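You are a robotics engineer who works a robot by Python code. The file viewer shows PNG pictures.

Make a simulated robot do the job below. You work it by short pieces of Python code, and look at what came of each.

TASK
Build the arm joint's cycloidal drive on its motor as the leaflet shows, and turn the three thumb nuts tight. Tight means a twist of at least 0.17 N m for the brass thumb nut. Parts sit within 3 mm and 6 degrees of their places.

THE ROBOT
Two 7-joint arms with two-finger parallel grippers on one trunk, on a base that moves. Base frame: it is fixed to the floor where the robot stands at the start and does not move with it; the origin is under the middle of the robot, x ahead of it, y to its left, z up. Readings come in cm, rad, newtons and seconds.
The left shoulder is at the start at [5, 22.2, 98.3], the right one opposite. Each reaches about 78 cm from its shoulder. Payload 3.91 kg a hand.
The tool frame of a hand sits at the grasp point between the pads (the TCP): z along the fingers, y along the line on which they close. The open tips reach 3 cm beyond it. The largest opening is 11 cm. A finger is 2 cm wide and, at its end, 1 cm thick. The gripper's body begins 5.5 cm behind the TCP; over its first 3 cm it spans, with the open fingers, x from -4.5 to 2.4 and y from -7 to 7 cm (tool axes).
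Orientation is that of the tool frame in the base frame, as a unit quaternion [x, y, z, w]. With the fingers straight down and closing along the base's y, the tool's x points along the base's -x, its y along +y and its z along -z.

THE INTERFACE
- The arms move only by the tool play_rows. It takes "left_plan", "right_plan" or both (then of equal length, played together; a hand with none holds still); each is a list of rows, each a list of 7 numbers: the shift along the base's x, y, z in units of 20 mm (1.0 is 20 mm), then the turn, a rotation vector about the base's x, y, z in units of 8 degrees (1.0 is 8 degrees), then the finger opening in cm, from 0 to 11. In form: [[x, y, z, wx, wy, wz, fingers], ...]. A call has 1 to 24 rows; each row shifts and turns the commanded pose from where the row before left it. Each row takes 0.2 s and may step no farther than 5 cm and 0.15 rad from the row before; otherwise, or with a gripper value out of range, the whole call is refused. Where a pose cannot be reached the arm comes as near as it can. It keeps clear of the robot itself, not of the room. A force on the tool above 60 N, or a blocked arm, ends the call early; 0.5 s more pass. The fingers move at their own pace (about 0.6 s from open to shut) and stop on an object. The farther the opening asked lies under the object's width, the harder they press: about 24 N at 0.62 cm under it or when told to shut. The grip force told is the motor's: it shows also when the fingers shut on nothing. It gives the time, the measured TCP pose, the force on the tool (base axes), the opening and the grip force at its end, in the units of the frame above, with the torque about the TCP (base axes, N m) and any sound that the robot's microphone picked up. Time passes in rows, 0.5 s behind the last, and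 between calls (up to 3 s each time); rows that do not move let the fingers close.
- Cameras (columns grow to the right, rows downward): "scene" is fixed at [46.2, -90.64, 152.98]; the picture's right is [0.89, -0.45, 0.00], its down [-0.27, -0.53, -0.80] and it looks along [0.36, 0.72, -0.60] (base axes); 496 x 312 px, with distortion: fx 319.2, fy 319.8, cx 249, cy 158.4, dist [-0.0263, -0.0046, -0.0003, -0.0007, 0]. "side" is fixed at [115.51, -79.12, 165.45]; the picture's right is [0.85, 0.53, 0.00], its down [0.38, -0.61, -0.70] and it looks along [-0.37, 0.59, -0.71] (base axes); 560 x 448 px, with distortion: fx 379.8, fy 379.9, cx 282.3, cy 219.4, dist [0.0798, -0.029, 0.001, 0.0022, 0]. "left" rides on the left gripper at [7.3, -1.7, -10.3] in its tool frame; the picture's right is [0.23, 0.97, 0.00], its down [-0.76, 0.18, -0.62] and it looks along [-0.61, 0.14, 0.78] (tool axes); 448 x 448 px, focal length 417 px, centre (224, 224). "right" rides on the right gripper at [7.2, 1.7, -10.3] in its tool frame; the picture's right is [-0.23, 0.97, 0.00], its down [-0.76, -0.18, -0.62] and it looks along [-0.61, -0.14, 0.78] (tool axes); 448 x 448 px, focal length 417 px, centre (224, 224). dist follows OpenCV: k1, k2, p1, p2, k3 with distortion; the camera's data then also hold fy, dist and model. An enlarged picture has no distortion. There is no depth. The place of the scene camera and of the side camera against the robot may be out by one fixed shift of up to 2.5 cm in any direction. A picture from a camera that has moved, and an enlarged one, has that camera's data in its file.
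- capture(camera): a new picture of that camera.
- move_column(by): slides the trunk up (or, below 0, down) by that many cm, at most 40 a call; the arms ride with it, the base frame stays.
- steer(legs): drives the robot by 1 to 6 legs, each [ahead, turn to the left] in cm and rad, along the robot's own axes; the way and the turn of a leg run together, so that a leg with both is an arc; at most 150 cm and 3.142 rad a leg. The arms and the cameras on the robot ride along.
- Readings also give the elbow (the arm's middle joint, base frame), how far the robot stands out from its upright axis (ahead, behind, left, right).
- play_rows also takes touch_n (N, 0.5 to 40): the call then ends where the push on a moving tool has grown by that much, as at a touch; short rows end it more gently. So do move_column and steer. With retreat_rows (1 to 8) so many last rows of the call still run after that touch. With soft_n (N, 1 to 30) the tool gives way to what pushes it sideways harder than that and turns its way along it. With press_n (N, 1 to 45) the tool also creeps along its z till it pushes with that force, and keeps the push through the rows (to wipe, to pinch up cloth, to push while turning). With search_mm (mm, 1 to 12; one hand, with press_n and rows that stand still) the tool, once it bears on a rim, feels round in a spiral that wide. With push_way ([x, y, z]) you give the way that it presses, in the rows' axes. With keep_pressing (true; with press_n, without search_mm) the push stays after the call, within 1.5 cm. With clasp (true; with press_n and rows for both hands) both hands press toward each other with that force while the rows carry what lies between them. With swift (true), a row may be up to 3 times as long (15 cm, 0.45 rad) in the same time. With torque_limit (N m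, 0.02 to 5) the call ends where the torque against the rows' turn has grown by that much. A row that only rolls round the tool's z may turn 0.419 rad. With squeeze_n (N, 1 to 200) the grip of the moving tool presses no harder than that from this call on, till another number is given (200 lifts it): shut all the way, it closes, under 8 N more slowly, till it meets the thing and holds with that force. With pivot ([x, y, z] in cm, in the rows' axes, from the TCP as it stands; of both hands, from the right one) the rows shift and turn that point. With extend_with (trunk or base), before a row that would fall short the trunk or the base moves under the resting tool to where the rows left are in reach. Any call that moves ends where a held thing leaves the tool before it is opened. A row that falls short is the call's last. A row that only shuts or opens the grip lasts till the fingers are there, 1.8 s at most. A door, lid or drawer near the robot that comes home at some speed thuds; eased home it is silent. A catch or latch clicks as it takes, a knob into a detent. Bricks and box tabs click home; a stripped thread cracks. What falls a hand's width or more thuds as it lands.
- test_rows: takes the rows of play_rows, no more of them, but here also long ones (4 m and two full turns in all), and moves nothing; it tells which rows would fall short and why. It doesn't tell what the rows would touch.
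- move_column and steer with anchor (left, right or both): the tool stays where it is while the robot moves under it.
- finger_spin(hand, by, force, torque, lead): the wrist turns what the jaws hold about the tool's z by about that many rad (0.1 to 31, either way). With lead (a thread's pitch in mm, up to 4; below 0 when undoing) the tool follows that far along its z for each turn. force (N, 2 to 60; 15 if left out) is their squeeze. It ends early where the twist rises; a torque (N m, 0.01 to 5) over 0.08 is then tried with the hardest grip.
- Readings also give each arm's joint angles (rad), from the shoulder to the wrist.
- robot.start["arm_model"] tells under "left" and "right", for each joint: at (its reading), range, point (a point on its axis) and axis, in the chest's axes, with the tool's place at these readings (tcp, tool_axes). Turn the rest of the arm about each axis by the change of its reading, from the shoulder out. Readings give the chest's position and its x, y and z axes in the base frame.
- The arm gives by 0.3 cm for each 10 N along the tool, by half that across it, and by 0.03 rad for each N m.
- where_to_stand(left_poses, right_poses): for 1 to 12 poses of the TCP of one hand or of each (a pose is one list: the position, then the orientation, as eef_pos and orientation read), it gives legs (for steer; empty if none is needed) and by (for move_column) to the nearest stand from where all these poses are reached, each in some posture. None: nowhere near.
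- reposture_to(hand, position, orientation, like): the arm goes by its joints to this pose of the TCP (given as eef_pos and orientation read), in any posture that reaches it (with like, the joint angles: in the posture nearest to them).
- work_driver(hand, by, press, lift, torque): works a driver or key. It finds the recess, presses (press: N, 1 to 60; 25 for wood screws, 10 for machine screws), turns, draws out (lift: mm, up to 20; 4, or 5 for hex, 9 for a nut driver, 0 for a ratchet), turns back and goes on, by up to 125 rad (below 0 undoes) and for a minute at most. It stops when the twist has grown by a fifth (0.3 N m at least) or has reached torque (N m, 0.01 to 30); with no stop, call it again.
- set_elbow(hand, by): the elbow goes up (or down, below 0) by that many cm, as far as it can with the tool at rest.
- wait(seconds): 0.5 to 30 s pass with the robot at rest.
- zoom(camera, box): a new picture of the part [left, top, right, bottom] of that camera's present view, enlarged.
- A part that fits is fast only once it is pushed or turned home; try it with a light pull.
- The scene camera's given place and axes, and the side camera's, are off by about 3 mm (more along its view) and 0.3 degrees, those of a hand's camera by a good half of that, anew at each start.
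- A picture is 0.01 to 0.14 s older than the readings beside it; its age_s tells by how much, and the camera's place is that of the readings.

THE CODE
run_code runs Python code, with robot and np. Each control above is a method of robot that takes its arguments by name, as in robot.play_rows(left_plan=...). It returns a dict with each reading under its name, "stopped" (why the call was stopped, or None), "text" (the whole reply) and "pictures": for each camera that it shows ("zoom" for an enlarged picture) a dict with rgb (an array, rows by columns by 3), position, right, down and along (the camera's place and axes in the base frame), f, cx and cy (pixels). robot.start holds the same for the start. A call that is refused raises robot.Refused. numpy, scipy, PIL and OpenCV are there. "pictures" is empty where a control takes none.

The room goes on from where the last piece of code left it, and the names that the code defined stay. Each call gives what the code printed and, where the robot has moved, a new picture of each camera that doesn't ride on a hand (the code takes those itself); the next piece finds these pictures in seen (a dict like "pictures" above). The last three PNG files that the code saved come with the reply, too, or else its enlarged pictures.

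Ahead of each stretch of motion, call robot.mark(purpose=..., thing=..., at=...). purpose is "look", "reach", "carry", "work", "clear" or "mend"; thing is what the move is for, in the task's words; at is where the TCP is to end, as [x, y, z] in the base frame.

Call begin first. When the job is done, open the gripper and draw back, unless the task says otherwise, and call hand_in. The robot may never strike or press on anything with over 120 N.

Request:
begin()

```text
The code runs in /workdir/runs/start0.
clock: 0.0
left_eef_pos: [30.64, 15.25, 117.28]
left_orientation: [0.0, 1.0, -0.001, 0.0]
left_force: [-0.5, 0.9, 0.5]
left_moment: [0.0, 0.02, -0.04]
left_gripper_width: 11.0
left_finger_force: 0.1
left_joint angles: [2.742, 0.539, -1.864, 1.459, -0.599, 2.011, -2.145]
left_elbow: [16.16, 35.67, 122.62]
right_eef_pos: [39.69, -6.89, 114.62]
right_orientation: [0.0, 1.0, 0.0, 0.001]
right_force: [0.3, -0.3, -0.5]
right_moment: [0.02, 0.01, 0.0]
right_gripper_width: 11.0
right_finger_force: 0.1
right_joint angles: [2.423, 0.244, -1.676, 1.11, -0.841, 2.011, -2.152]
right_elbow: [24.24, -27.86, 120.02]
trunk travel left (down, up): [-22.5, 25.7]
robot x, y, heading: [0.39, -0.15, -0.003]
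stands out: [44.5, 29.3, 42.9, 34.1]
chest position: [0.12, -0.01, 98.19]
chest axes: [[1.0, 0.0, 0.0], [0.0, 1.0, 0.0], [0.0, 0.0, 1.0]]
at 0 s; pictures: scene, side
```

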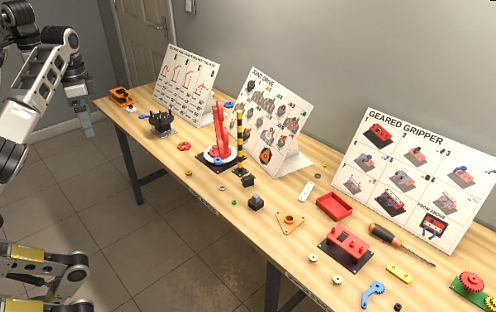

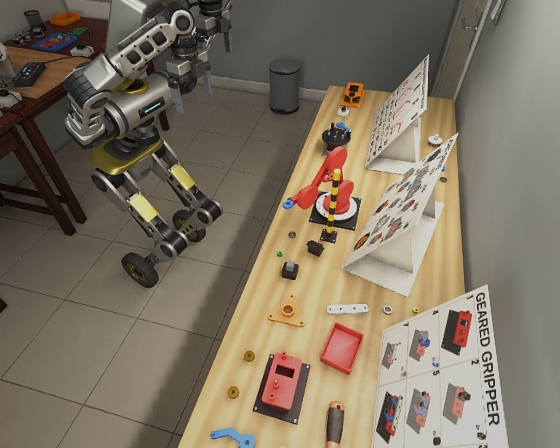

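```python
import json
print(robot.start.keys())
print({k:v for k,v in robot.start.items() if k not in('pictures','text')})
from PIL import Image
def save(p,name):
    Image.fromarray(np.asarray(p['rgb']).astype(np.uint8)).save(name)
z=robot.zoom(camera='scene',box=[225,60,325,180])
print(z.keys(), z['text'])
save(z['pictures']['zoom'],'a.png')
print(z['pictures']['zoom']['rgb'].shape)
```

```text
dict_keys(['stopped', 'text', 'clock', 'left_eef_pos', 'left_orientation', 'left_force', 'left_moment', 'left_gripper_width', 'left_finger_force', 'left_joint angles', 'left_elbow', 'right_eef_pos', 'right_orientation', 'right_force', 'right_moment', 'right_gripper_width', 'right_finger_force', 'right_joint angles', 'right_elbow', 'trunk travel left (down, up)', 'robot x, y, heading', 'stands out', 'chest position', 'chest axes', 'pictures', 'arm_model'])
{'stopped': None, 'clock': 0.0, 'left_eef_pos': [30.64, 15.25, 117.28], 'left_orientation': [0.0, 1.0, -0.001, 0.0], 'left_force': [-0.5, 0.9, 0.5], 'left_moment': [0.0, 0.02, -0.04], 'left_gripper_width': 11.0, 'left_finger_force': 0.1, 'left_joint angles': [2.742, 0.539, -1.864, 1.459, -0.599, 2.011, -2.145], 'left_elbow': [16.16, 35.67, 122.62], 'right_eef_pos': [39.69, -6.89, 114.62], 'right_orientation': [0.0, 1.0, 0.0, 0.001], 'right_force': [0.3, -0.3, -0.5], 'right_moment': [0.02, 0.01, 0.0], 'right_gripper_width': 11.0, 'right_finger_force': 0.1, 'right_joint angles': [2.423, 0.244, -1.676, 1.11, -0.841, 2.011, -2.152], 'right_elbow': [24.24, -27.86, 120.02], 'trunk travel left (down, up)': [-22.5, 25.7], 'robot x, y, heading': [0.39, -0.15, -0.003], 'stands out': [44.5, 29.3, 42.9, 34.1], 'chest position': [0.12, -0.01, 98.19], 'chest axes': [[1.0, 0.0, 0.0], [0.0, 1.0, 0.0], [0.0, 0.0, 1.0]], 'arm_model': {'left': {'at':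 [2.74174, 0.53983, -1.86436, 1.45892, -0.59812, 2.00992, -2.14449], 'range': [[-1.15192, 2.96706], [-0.40143, 2.56563], [-2.56563, 2.56563], [0.03491, 2.51327], [-2.86234, 2.86234], [-2.00713, 2.00713], [-3.00197, 3.00197]], 'point': [[5.0, 15.78, 0.0], [5.0, 22.22, 0.0], [7.98, 26.81, 7.05], [15.85, 35.88, 24.2], [20.95, 30.09, 29.62], [30.6, 15.23, 37.98], [30.6, 15.22, 32.48]], 'axis': [[0.0, -1.0, 0.0], [-0.9211, 0.0, 0.3892], [-0.3339, -0.5139, -0.7902], [0.8238, 0.2483, -0.5096], [-0.4925, 0.7586, -0.4266], [0.8388, 0.5444, -0.0003], [-0.0006, 0.0015, 1.0]], 'slides': [False, False, False, False, False, False, False], 'tcp': [30.61, 15.21, 18.98], 'tool_axes': [[-1.0, -0.002, -0.0006], [-0.002, 1.0, -0.0015], [0.0006, -0.0015, -1.0]]}, 'right': {'at': [2.42234, 0.24487, -1.67534, 1.1102, -0.84038, 2.00992, -2.15147], 'range': [[-1.15192, 2.96706], [-0.40143, 2.56563], [-2.56563, 2.56563], [0.03491, 2.51327], [-2.86234, 2.86234], [-2.00713, 2.00713], [-3.00197, 3.00197]], 'point': [[5.0, -15.78, 0.0], [5.0, -22.22, 0.0], [10.71, -24.39, 6.52], [24.5, -27.51, 21.95], [30.01, -21.83, 27.07], [39.74, -7.02, 35.4], [39.74, -7.02, 29.9]], 'axis': [[0.0, -1.0, 0.0], [0.7523, 0.0, -0.6588], [0.6392, -0.2425, 0.7298], [-0.7315, 0.1013, 0.6743], [0.4968, 0.7565, 0.4253], [-0.8359, 0.5489, 0.0002], [0.0, 0.0002, -1.0]], 'slides': [False, False, False, False, False, False, False], 'tcp': [39.74, -7.01, 16.4], 'tool_axes': [[-1.0, 0.0004, 0.0], [0.0004, 1.0, 0.0002], [0.0, 0.0002, -1.0]]}}}
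dict_keys(['stopped', 'text', '2.59 times; it has an f, cx and cy of its own', 'pictures']) 2.59 times; it has an f, cx and cy of its own
(312, 496, 3)
at 0 s; pictures: a.png
```

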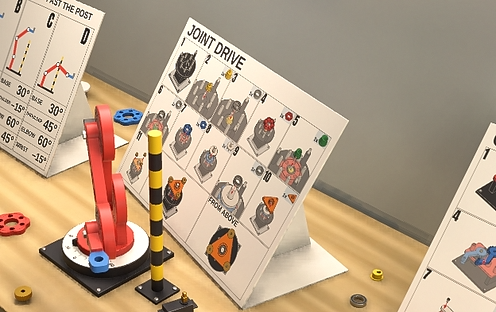

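```python
def zm(cam,box,name=None,scale=2):
    z=robot.zoom(camera=cam,box=box)
    p=z['pictures']['zoom']
    im=Image.fromarray(np.asarray(p['rgb']).astype(np.uint8))
    if name:
        im.resize((im.width*scale,im.height*scale),Image.LANCZOS).save(name)
    return p
p=zm('scene',[236,62,319,114],'a.png')
print({k:v for k,v in p.items() if k!='rgb'})
p=zm('scene',[230,95,313,147],'b.png')
p=zm('scene',[225,130,308,182],'c.png')
```

```text
{'position': array([ 46.2 , -90.64, 152.98]), 'right': array([ 0.8947, -0.4466,  0.    ]), 'down': array([-0.2666, -0.5341, -0.8023]), 'along': array([ 0.3583,  0.7178, -0.597 ]), 'f': 1899.7, 'cx': 77.3, 'cy': 575.0, 'age_s': 0.112}
at 0 s; pictures: a.png, b.png, c.png
```

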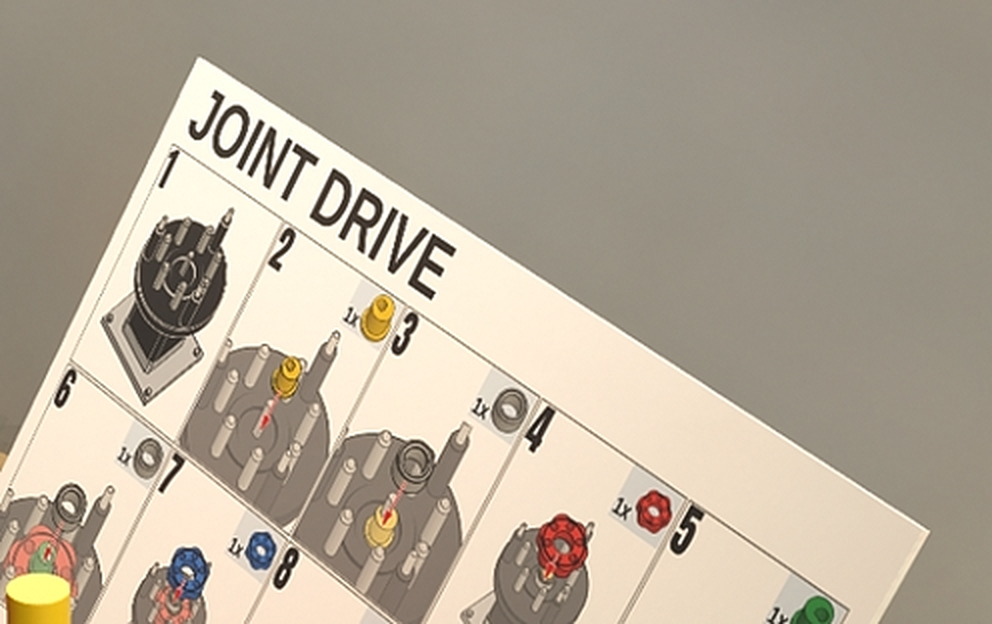

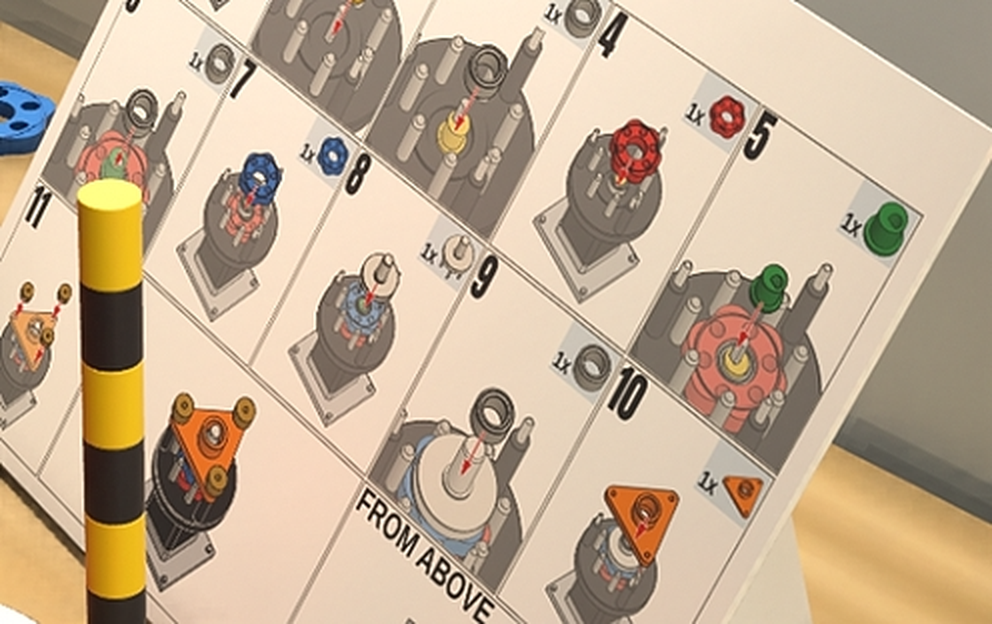

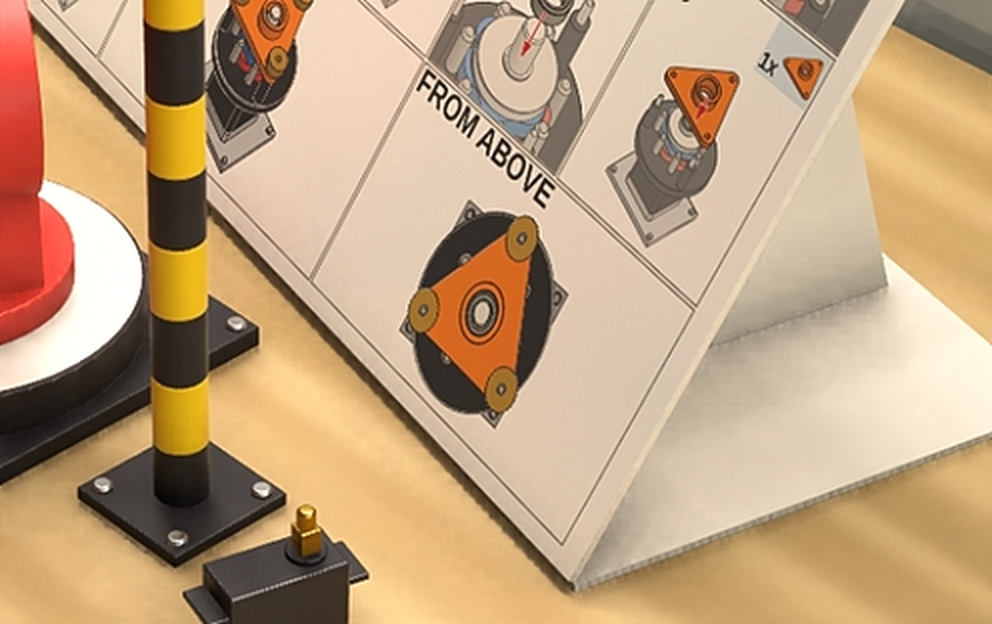

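```python
p=zm('scene',[90,70,214,148],'a.png')
p=zm('scene',[160,130,284,208],'b.png')
p=zm('scene',[240,150,364,228],'c.png')
```

```text
at 0 s; pictures: a.png, b.png, c.png
```

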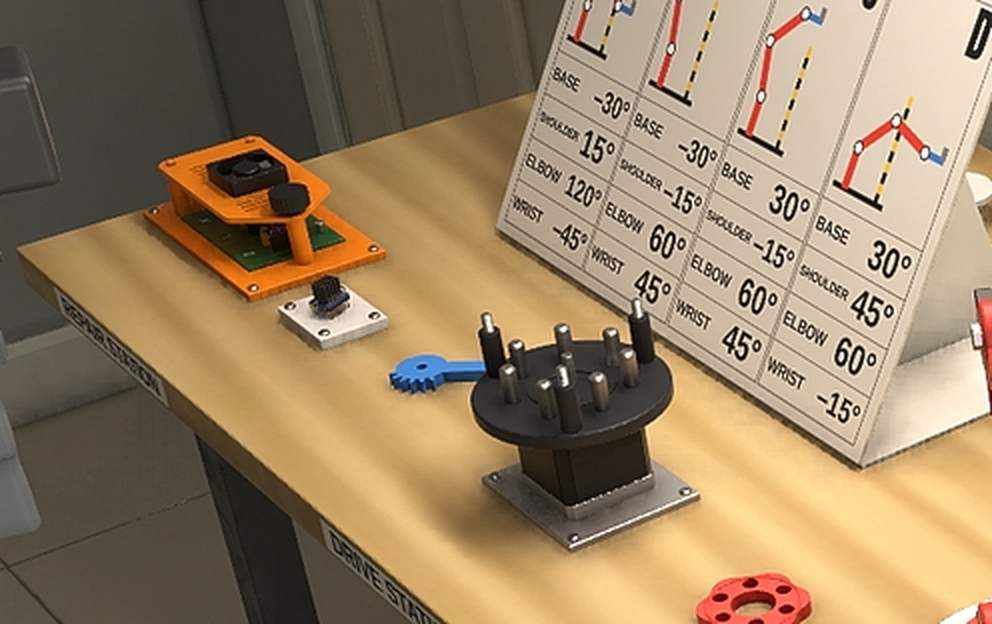

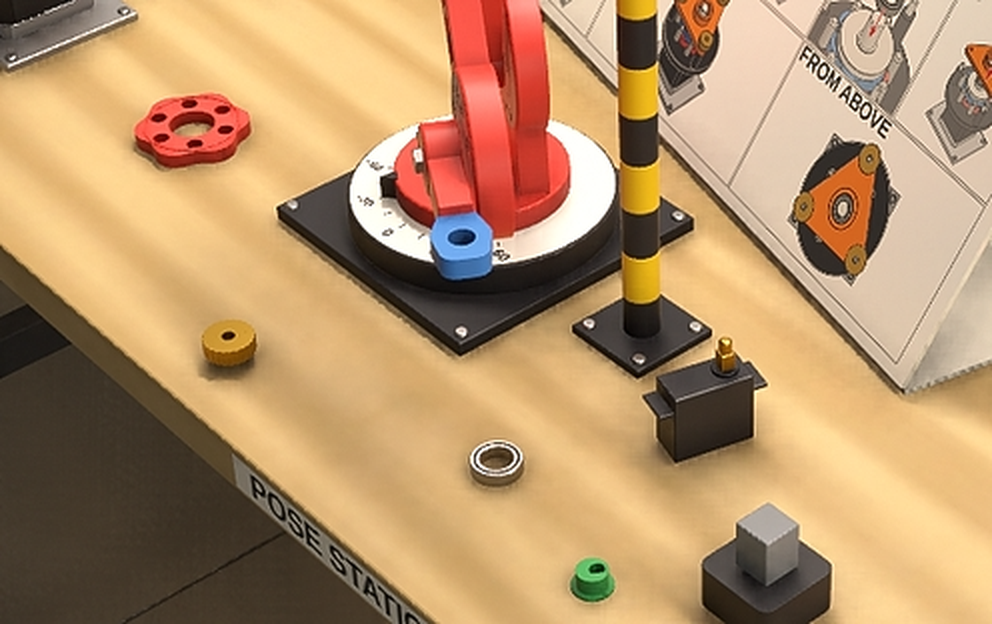

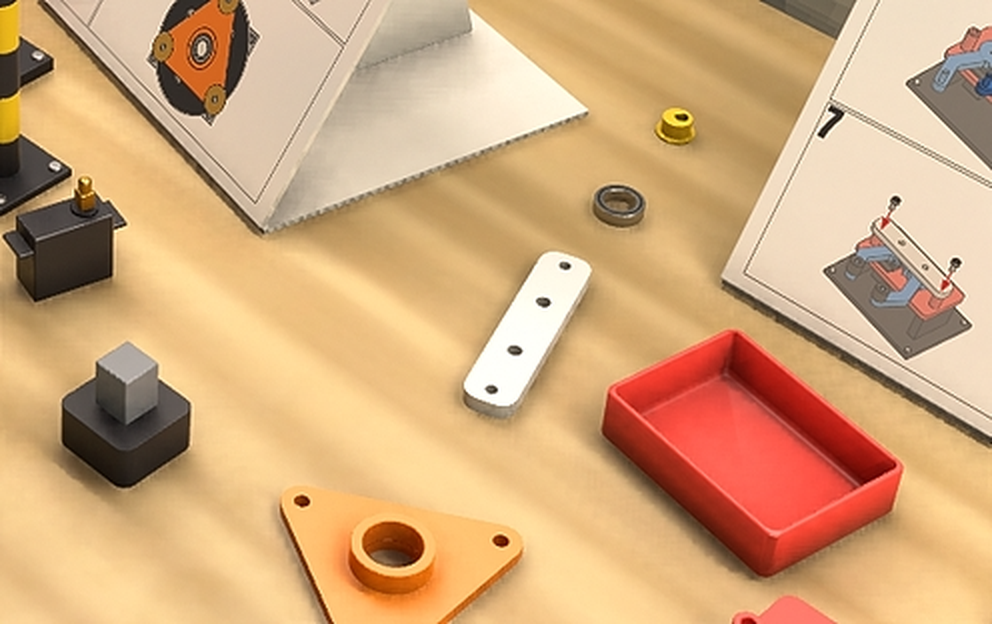

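```python
p=zm('side',[310,75,470,203],'a.png')
p=zm('side',[255,185,415,313],'b.png')
p=zm('side',[200,290,400,448],'c.png')
```

```text
at 0 s; pictures: a.png, b.png, c.png
```

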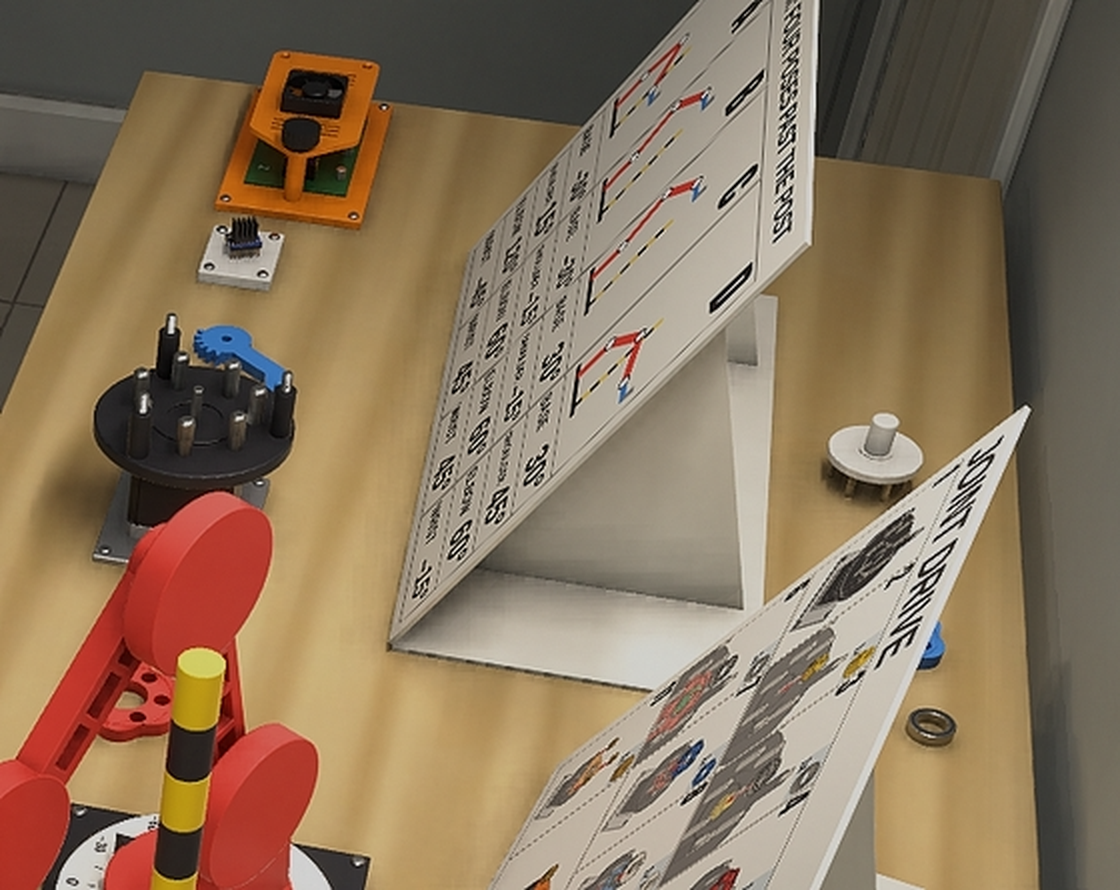

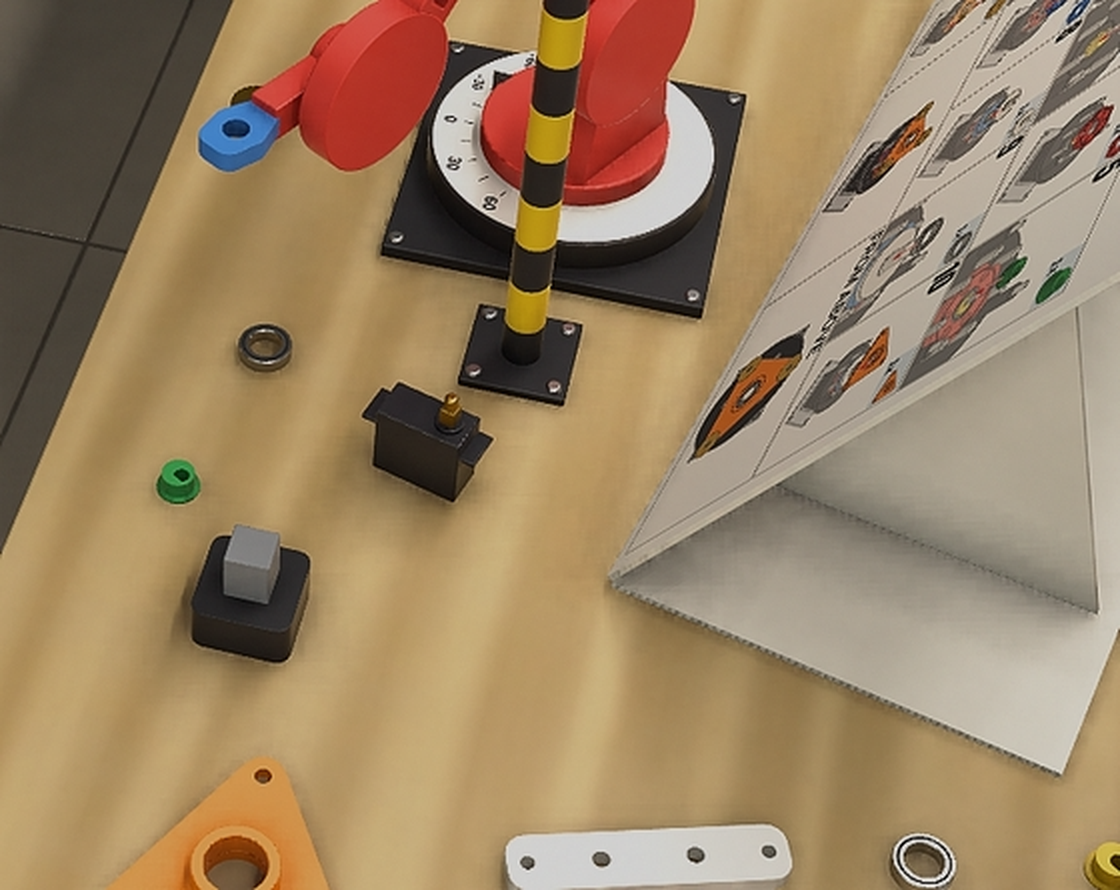

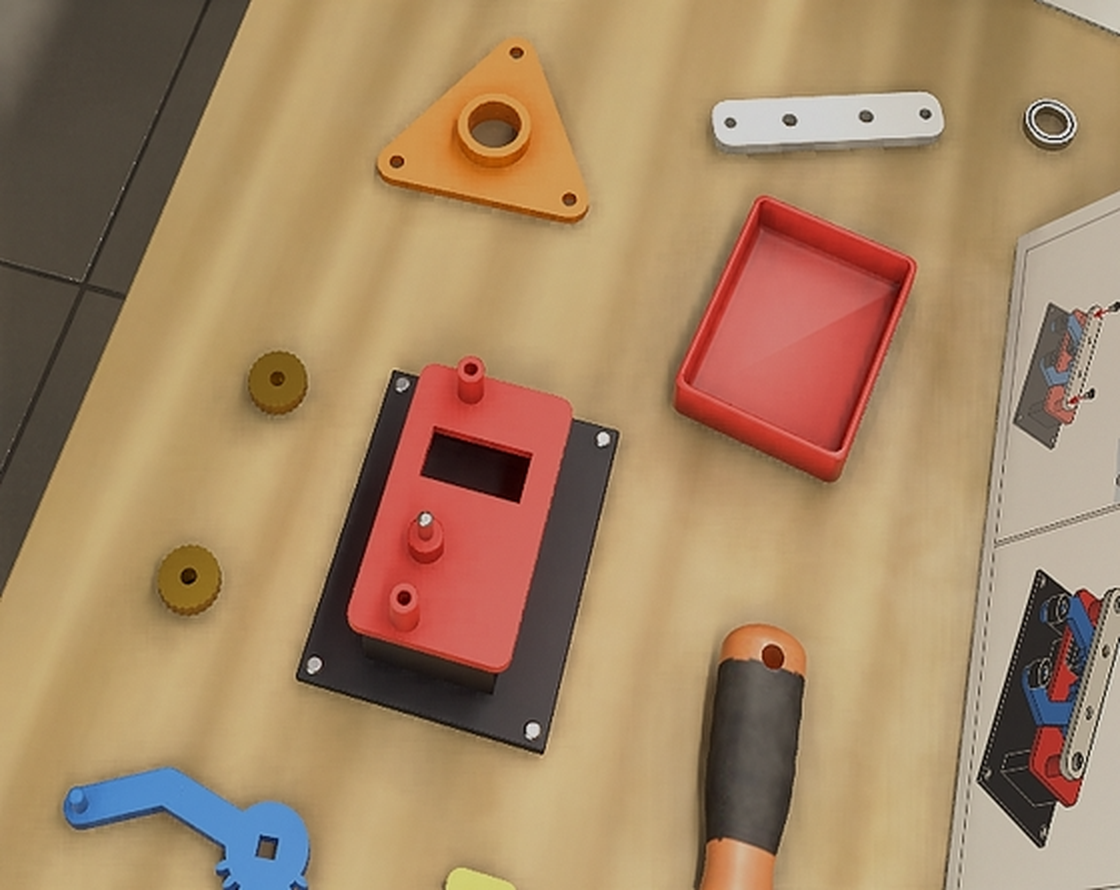

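```python
import cv2
from PIL import ImageDraw
def ray(p,u,v):
    d=np.array(p['along'])+np.array(p['right'])*(u-p['cx'])/p['f']+np.array(p['down'])*(v-p['cy'])/p['f']
    return np.array(p['position'],float),d/np.linalg.norm(d)
def proj(p,X):
    X=np.asarray(X,float)-np.array(p['position'])
    z=X@np.array(p['along'])
    return np.stack([p['cx']+p['f']*(X@np.array(p['right']))/z,p['cy']+p['f']*(X@np.array(p['down']))/z],-1)
def onz(p,u,v,z):
    o,d=ray(p,u,v); return o+d*(z-o[2])/d[2]
def tri(*rays):
    A=np.zeros((3,3));b=np.zeros(3)
    for o,d in rays:
        M=np.eye(3)-np.outer(d,d);A+=M;b+=M@o
    X=np.linalg.solve(A,b)
    return X,[float(np.linalg.norm(np.cross(X-o,d))) for o,d in rays]
Z={}
Z['s1']=zm('scene',[90,70,214,148]);Z['s2']=zm('scene',[160,130,284,208]);Z['s3']=zm('scene',[240,150,364,228])
Z['d1']=zm('side',[310,75,470,203]);Z['d2']=zm('side',[255,185,415,313]);Z['d3']=zm('side',[200,290,400,448])
def R(k,u,v,s=2): return ray(Z[k],(u+0.5)/s-0.5,(v+0.5)/s-0.5)
np.set_printoptions(precision=2,suppress=True,linewidth=160)
print('bearingA',tri(R('s2',496,457),R('d2',265,343)))
print('green',tri(R('s2',593,568),R('d2',178,474)))
print('post screw',tri(R('s2',639,359),R('d2',473,371)))
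print('post screw',tri(R('s2',694,326),R('d2',554,386)))
print('bearingB',tri(R('s3',619,199),R('d3',1051,120)))
print('cover',tri(R('s3',392,542),R('d3',494,122)))
print('coverhole',tri(R('s3',302,500),R('d3',516,52)))
print('coverhole',tri(R('s3',501,541),R('d3',569,199)))
print('leaflet corner',tri(R('s3',264,233),R('d2',612,582)))
print('leaflet foot',tri(R('s3',588,112),R('d2',1061,775)))
print('stud1',tri(R('s1',487,315),R('d1',171,316)))
print('stud2',tri(R('s1',637,301),R('d1',288,374)))
print('stud3',tri(R('s1',563,369),R('d1',144,396)))
print('shaft',tri(R('s1',567,354),R('d1',198,389)))
print('tablecorner',tri(R('s1',17,247),R('d1',145,72)))
print('poseleaf corner',tri(R('s1',861,465),R('d1',390,648)))
print('poseleaf corner2',tri(R('s1',498,232),R('d1',470,250)))
```

```text
bearingA (array([75.6 , -9.68, 76.8 ]), [0.30050451360742, 0.3005045136074351])
green (array([ 76.46, -18.34,  77.08]), [0.28268698042185486, 0.28268698042184515])
post screw (array([84.3 , -6.18, 76.72]), [0.33132969294862347, 0.33132969294863335])
post screw (array([87.75, -5.03, 76.65]), [0.3442208878888679, 0.3442208878888595])
bearingB (array([110.48, -19.14,  76.67]), [0.40025294795567323, 0.40025294795566196])
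cover (array([ 88.64, -33.64,  77.75]), [0.3539823058000672, 0.35398230580006146])
coverhole (array([ 87.2 , -29.21,  76.66]), [0.3469774806820304, 0.3469774806820293])
coverhole (array([ 93.28, -34.64,  76.56]), [0.37271113837368125, 0.37271113837368175])
leaflet corner (array([ 94.58, -13.25,  76.19]), [0.4539445630765353, 0.45394456307652375])
leaflet foot (array([113.62, -12.4 ,  76.17]), [0.4396646199256458, 0.43966461992563793])
stud1 (array([63.28, 40.91, 86.99]), [0.30306945578075795, 0.30306945578074573])
stud2 (array([71.18, 39.06, 86.92]), [0.34261316552577087, 0.3426131655257731])
stud3 (array([65.58, 33.21, 86.87]), [0.31180201789853756, 0.3118020178985591])
shaft (array([66.67, 37.78, 85.23]), [0.27862960446620477, 0.2786296044662079])
tablecorner (array([39.94, 85.42, 76.44]), [0.19540253440509872, 0.19540253440509325])
poseleaf corner (array([81.29, 33.23, 76.61]), [0.2998267322991406, 0.2998267322991367])
poseleaf corner2 (array([69.28, 73.45, 76.74]), [0.5623986822194527, 0.5623986822194378])
at 0 s; pictures: 015_zoom.png, 016_zoom.png, 017_zoom.png
```

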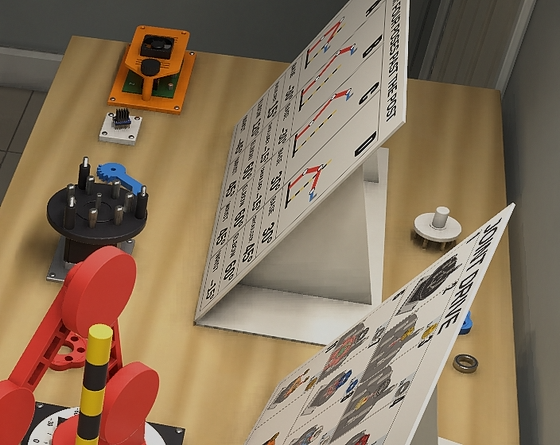

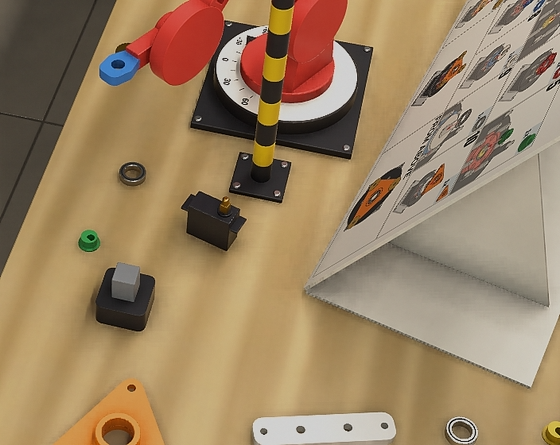

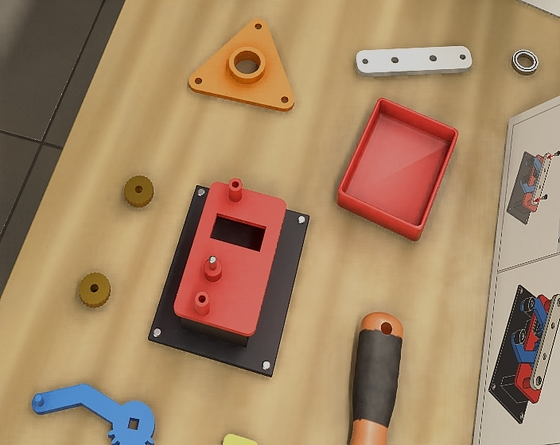

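```python
Z['s4']=zm('scene',[290,215,444,312],'a.png')
Z['s5']=zm('scene',[380,230,496,312],'b.png')
Z['s6']=zm('scene',[195,80,278,132],'c.png')
```

```text
at 0 s; pictures: a.png, b.png, c.png
```

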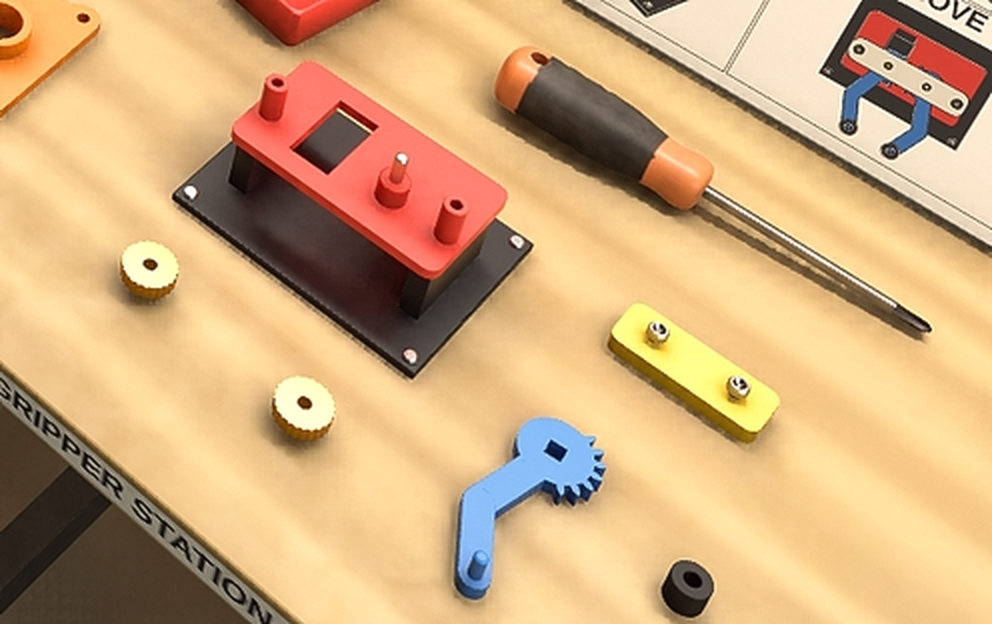

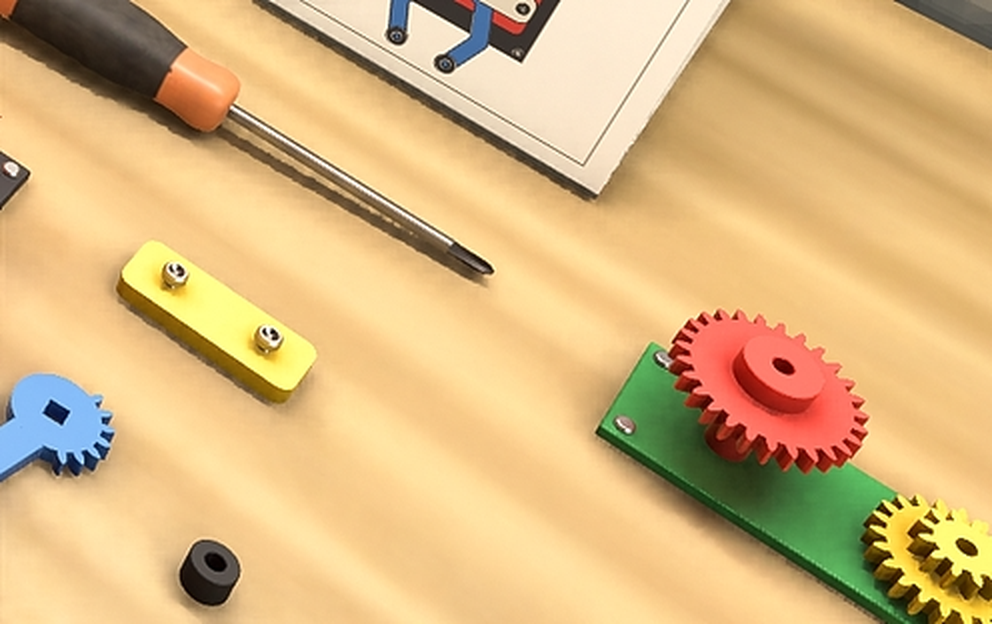

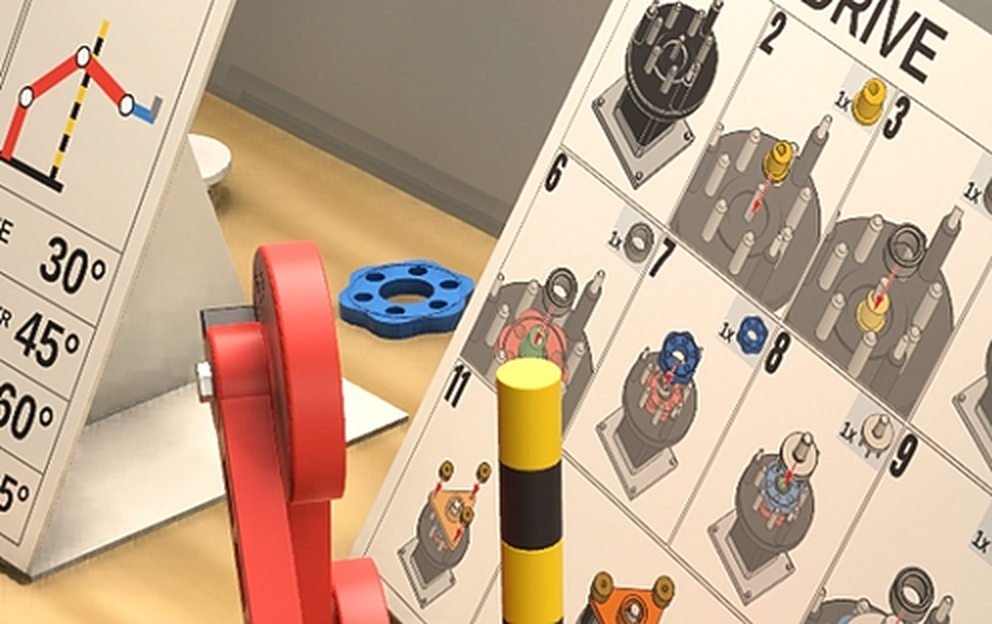

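```python
tiles=[zm('scene',b) for b in ([236,62,319,114],[230,95,313,147],[225,130,308,182],[195,80,278,132],[200,115,283,167])]
def RR(p,u,v,s=2): return ray(p,(u+0.5)/s-0.5,(v+0.5)/s-0.5)
TL,e=tri(RR(tiles[0],197,57),R('d1',1027,405));print(TL,e)
BR=np.array([94.58,-13.25,76.19])
Z['d4']=zm('side',[380,150,490,238],'b.png')
Z['d5']=zm('side',[400,115,494,190],'c.png')
```

```text
[107.51  29.15 102.81] [0.41360091378637875, 0.4136009137863808]
at 0 s; pictures: b.png, c.png
```

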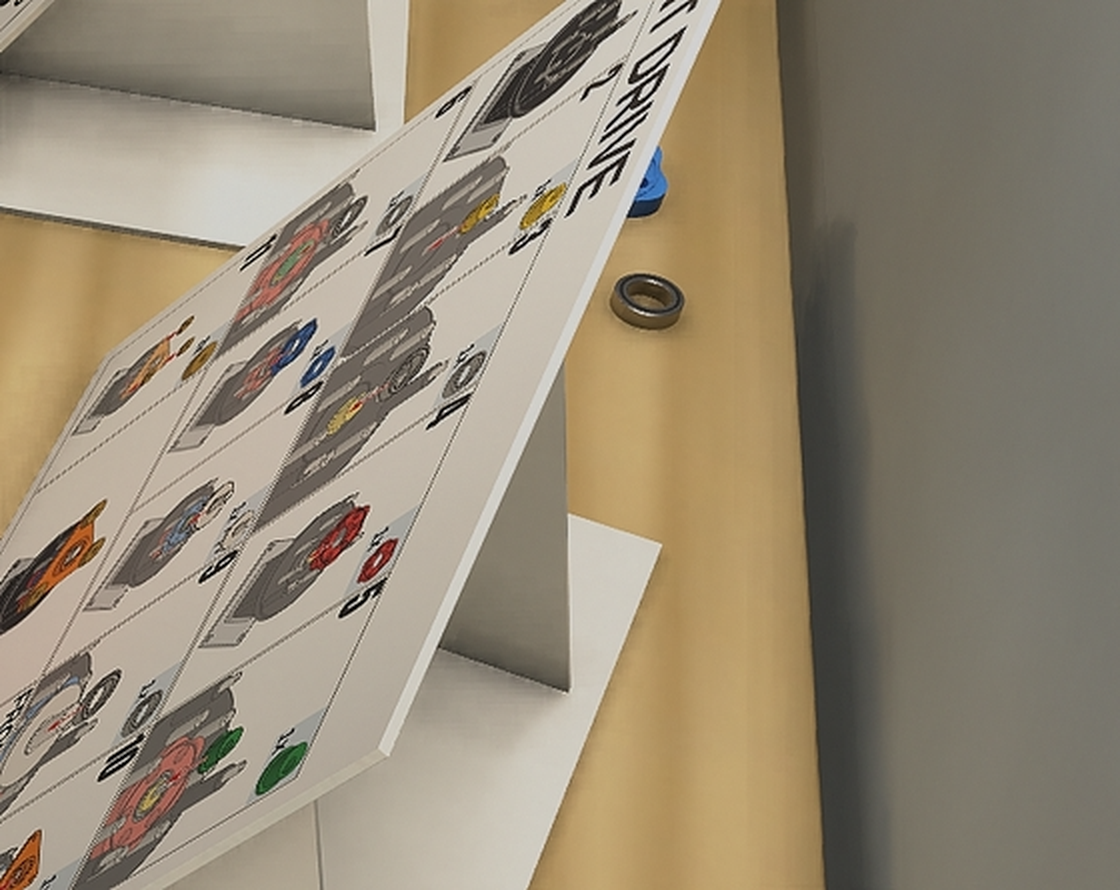

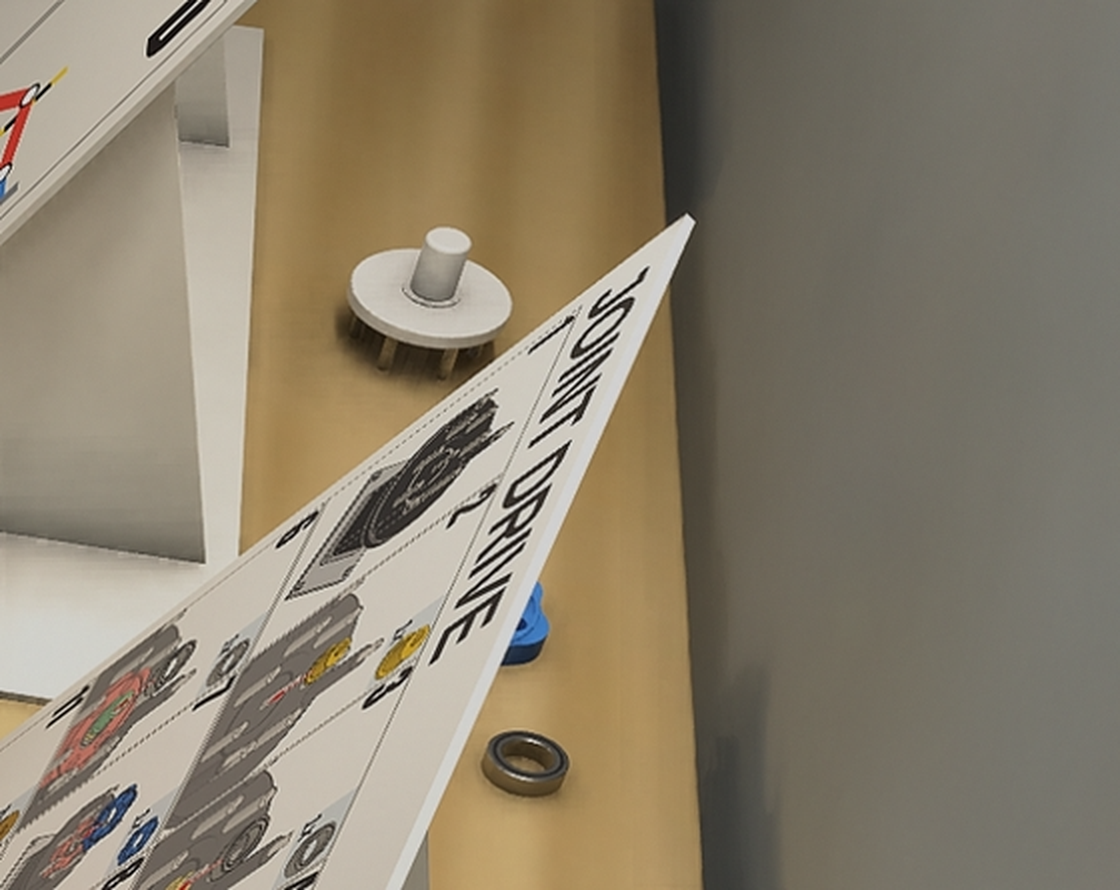

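```python
TR,e=tri(RR(tiles[0],929,531),R('d4',384,755));print(TR,e)
ex=(TR-TL);W=np.linalg.norm(ex);ex/=W
ey=(BR-TR);H=np.linalg.norm(ey);ey/=H
print(W,H,ex,ey,ex@ey)
BL=TL+ey*H;print('BL',BL)
S=45
uu,vv=np.meshgrid(np.arange(int(W*S))/S,np.arange(int(H*S))/S)
P=TL+uu[...,None]*ex+vv[...,None]*ey
acc=np.zeros(P.shape);wt=np.zeros(P.shape[:2])
for p in tiles:
    q=proj(p,P).astype(np.float32)
    im=cv2.remap(np.asarray(p['rgb']).astype(np.float32),q[...,0],q[...,1],cv2.INTER_CUBIC)
    m=((q[...,0]>2)&(q[...,0]<493)&(q[...,1]>2)&(q[...,1]<309)).astype(float)
    acc+=im*m[...,None];wt+=m
L=np.clip(acc/np.maximum(wt,1e-6)[...,None],0,255).astype(np.uint8)
h,w=L.shape[:2]
Image.fromarray(L[:int(h*.68),:int(w*.6)]).save('a.png');Image.fromarray(L[:int(h*.68),int(w*.4):]).save('b.png');Image.fromarray(L[int(h*.62):]).save('c.png')
def Zp(k,u,v,z,s=2):
    o,d=R(k,u,v,s);return o+d*(z-o[2])/d[2]
print('bearingC',Zp('d5',526,753,76.7),'blue',Zp('s6',407,291,77.0),'flange top',Zp('d5',448,240,80),'flange disc',Zp('d5',431,293,78.5))
print('yellow',Zp('s3',677,117,77.1),'red',Zp('s2',192,123,77),'nut1',Zp('s2',229,336,77.3),'nut2',tri(R('s4',149,264),R('d3',277,379)),'nut3',tri(R('s4',304,403),R('d3',188,576)))
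print('table edges',Zp('d1',145,72,76.1),Zp('d1',1001,180,76.1),Zp('d1',1039,880,76.1),Zp('d3',253,0,76.1),Zp('d3',0,600,76.1),Zp('d2',232,0,76.1))
```

```text
[109.53 -12.83 102.65] [0.41426368284191467, 0.4142636828419035]
42.03217387822981 30.394320192527253 [ 0.05 -1.   -0.  ] [-0.49 -0.01 -0.87] -0.006683598009530645
BL [92.55 28.73 76.35]
bearingC [107.5   42.81  76.7 ] blue [103.46  47.2   77.  ] flange top [98.01 63.77 80.  ] flange disc [98.14 62.82 78.5 ]
yellow [116.32 -16.21  77.1 ] red [71.31 21.26 77.  ] nut1 [67.44  2.85 77.3 ] nut2 (array([ 87.1 , -48.87,  77.2 ]), [0.300406766545084, 0.3004067665450955]) nut3 (array([ 88.84, -57.47,  77.19]), [0.3299670365432249, 0.32996703654321796])
table edges [39.46 86.44 76.1 ] [ 95.31 103.14  76.1 ] [115.36  34.22  76.1 ] [ 74.25 -32.85  76.1 ] [ 82.57 -61.63  76.1 ] [61.35 10.86 76.1 ]
at 0 s; pictures: a.png, b.png, c.png
```

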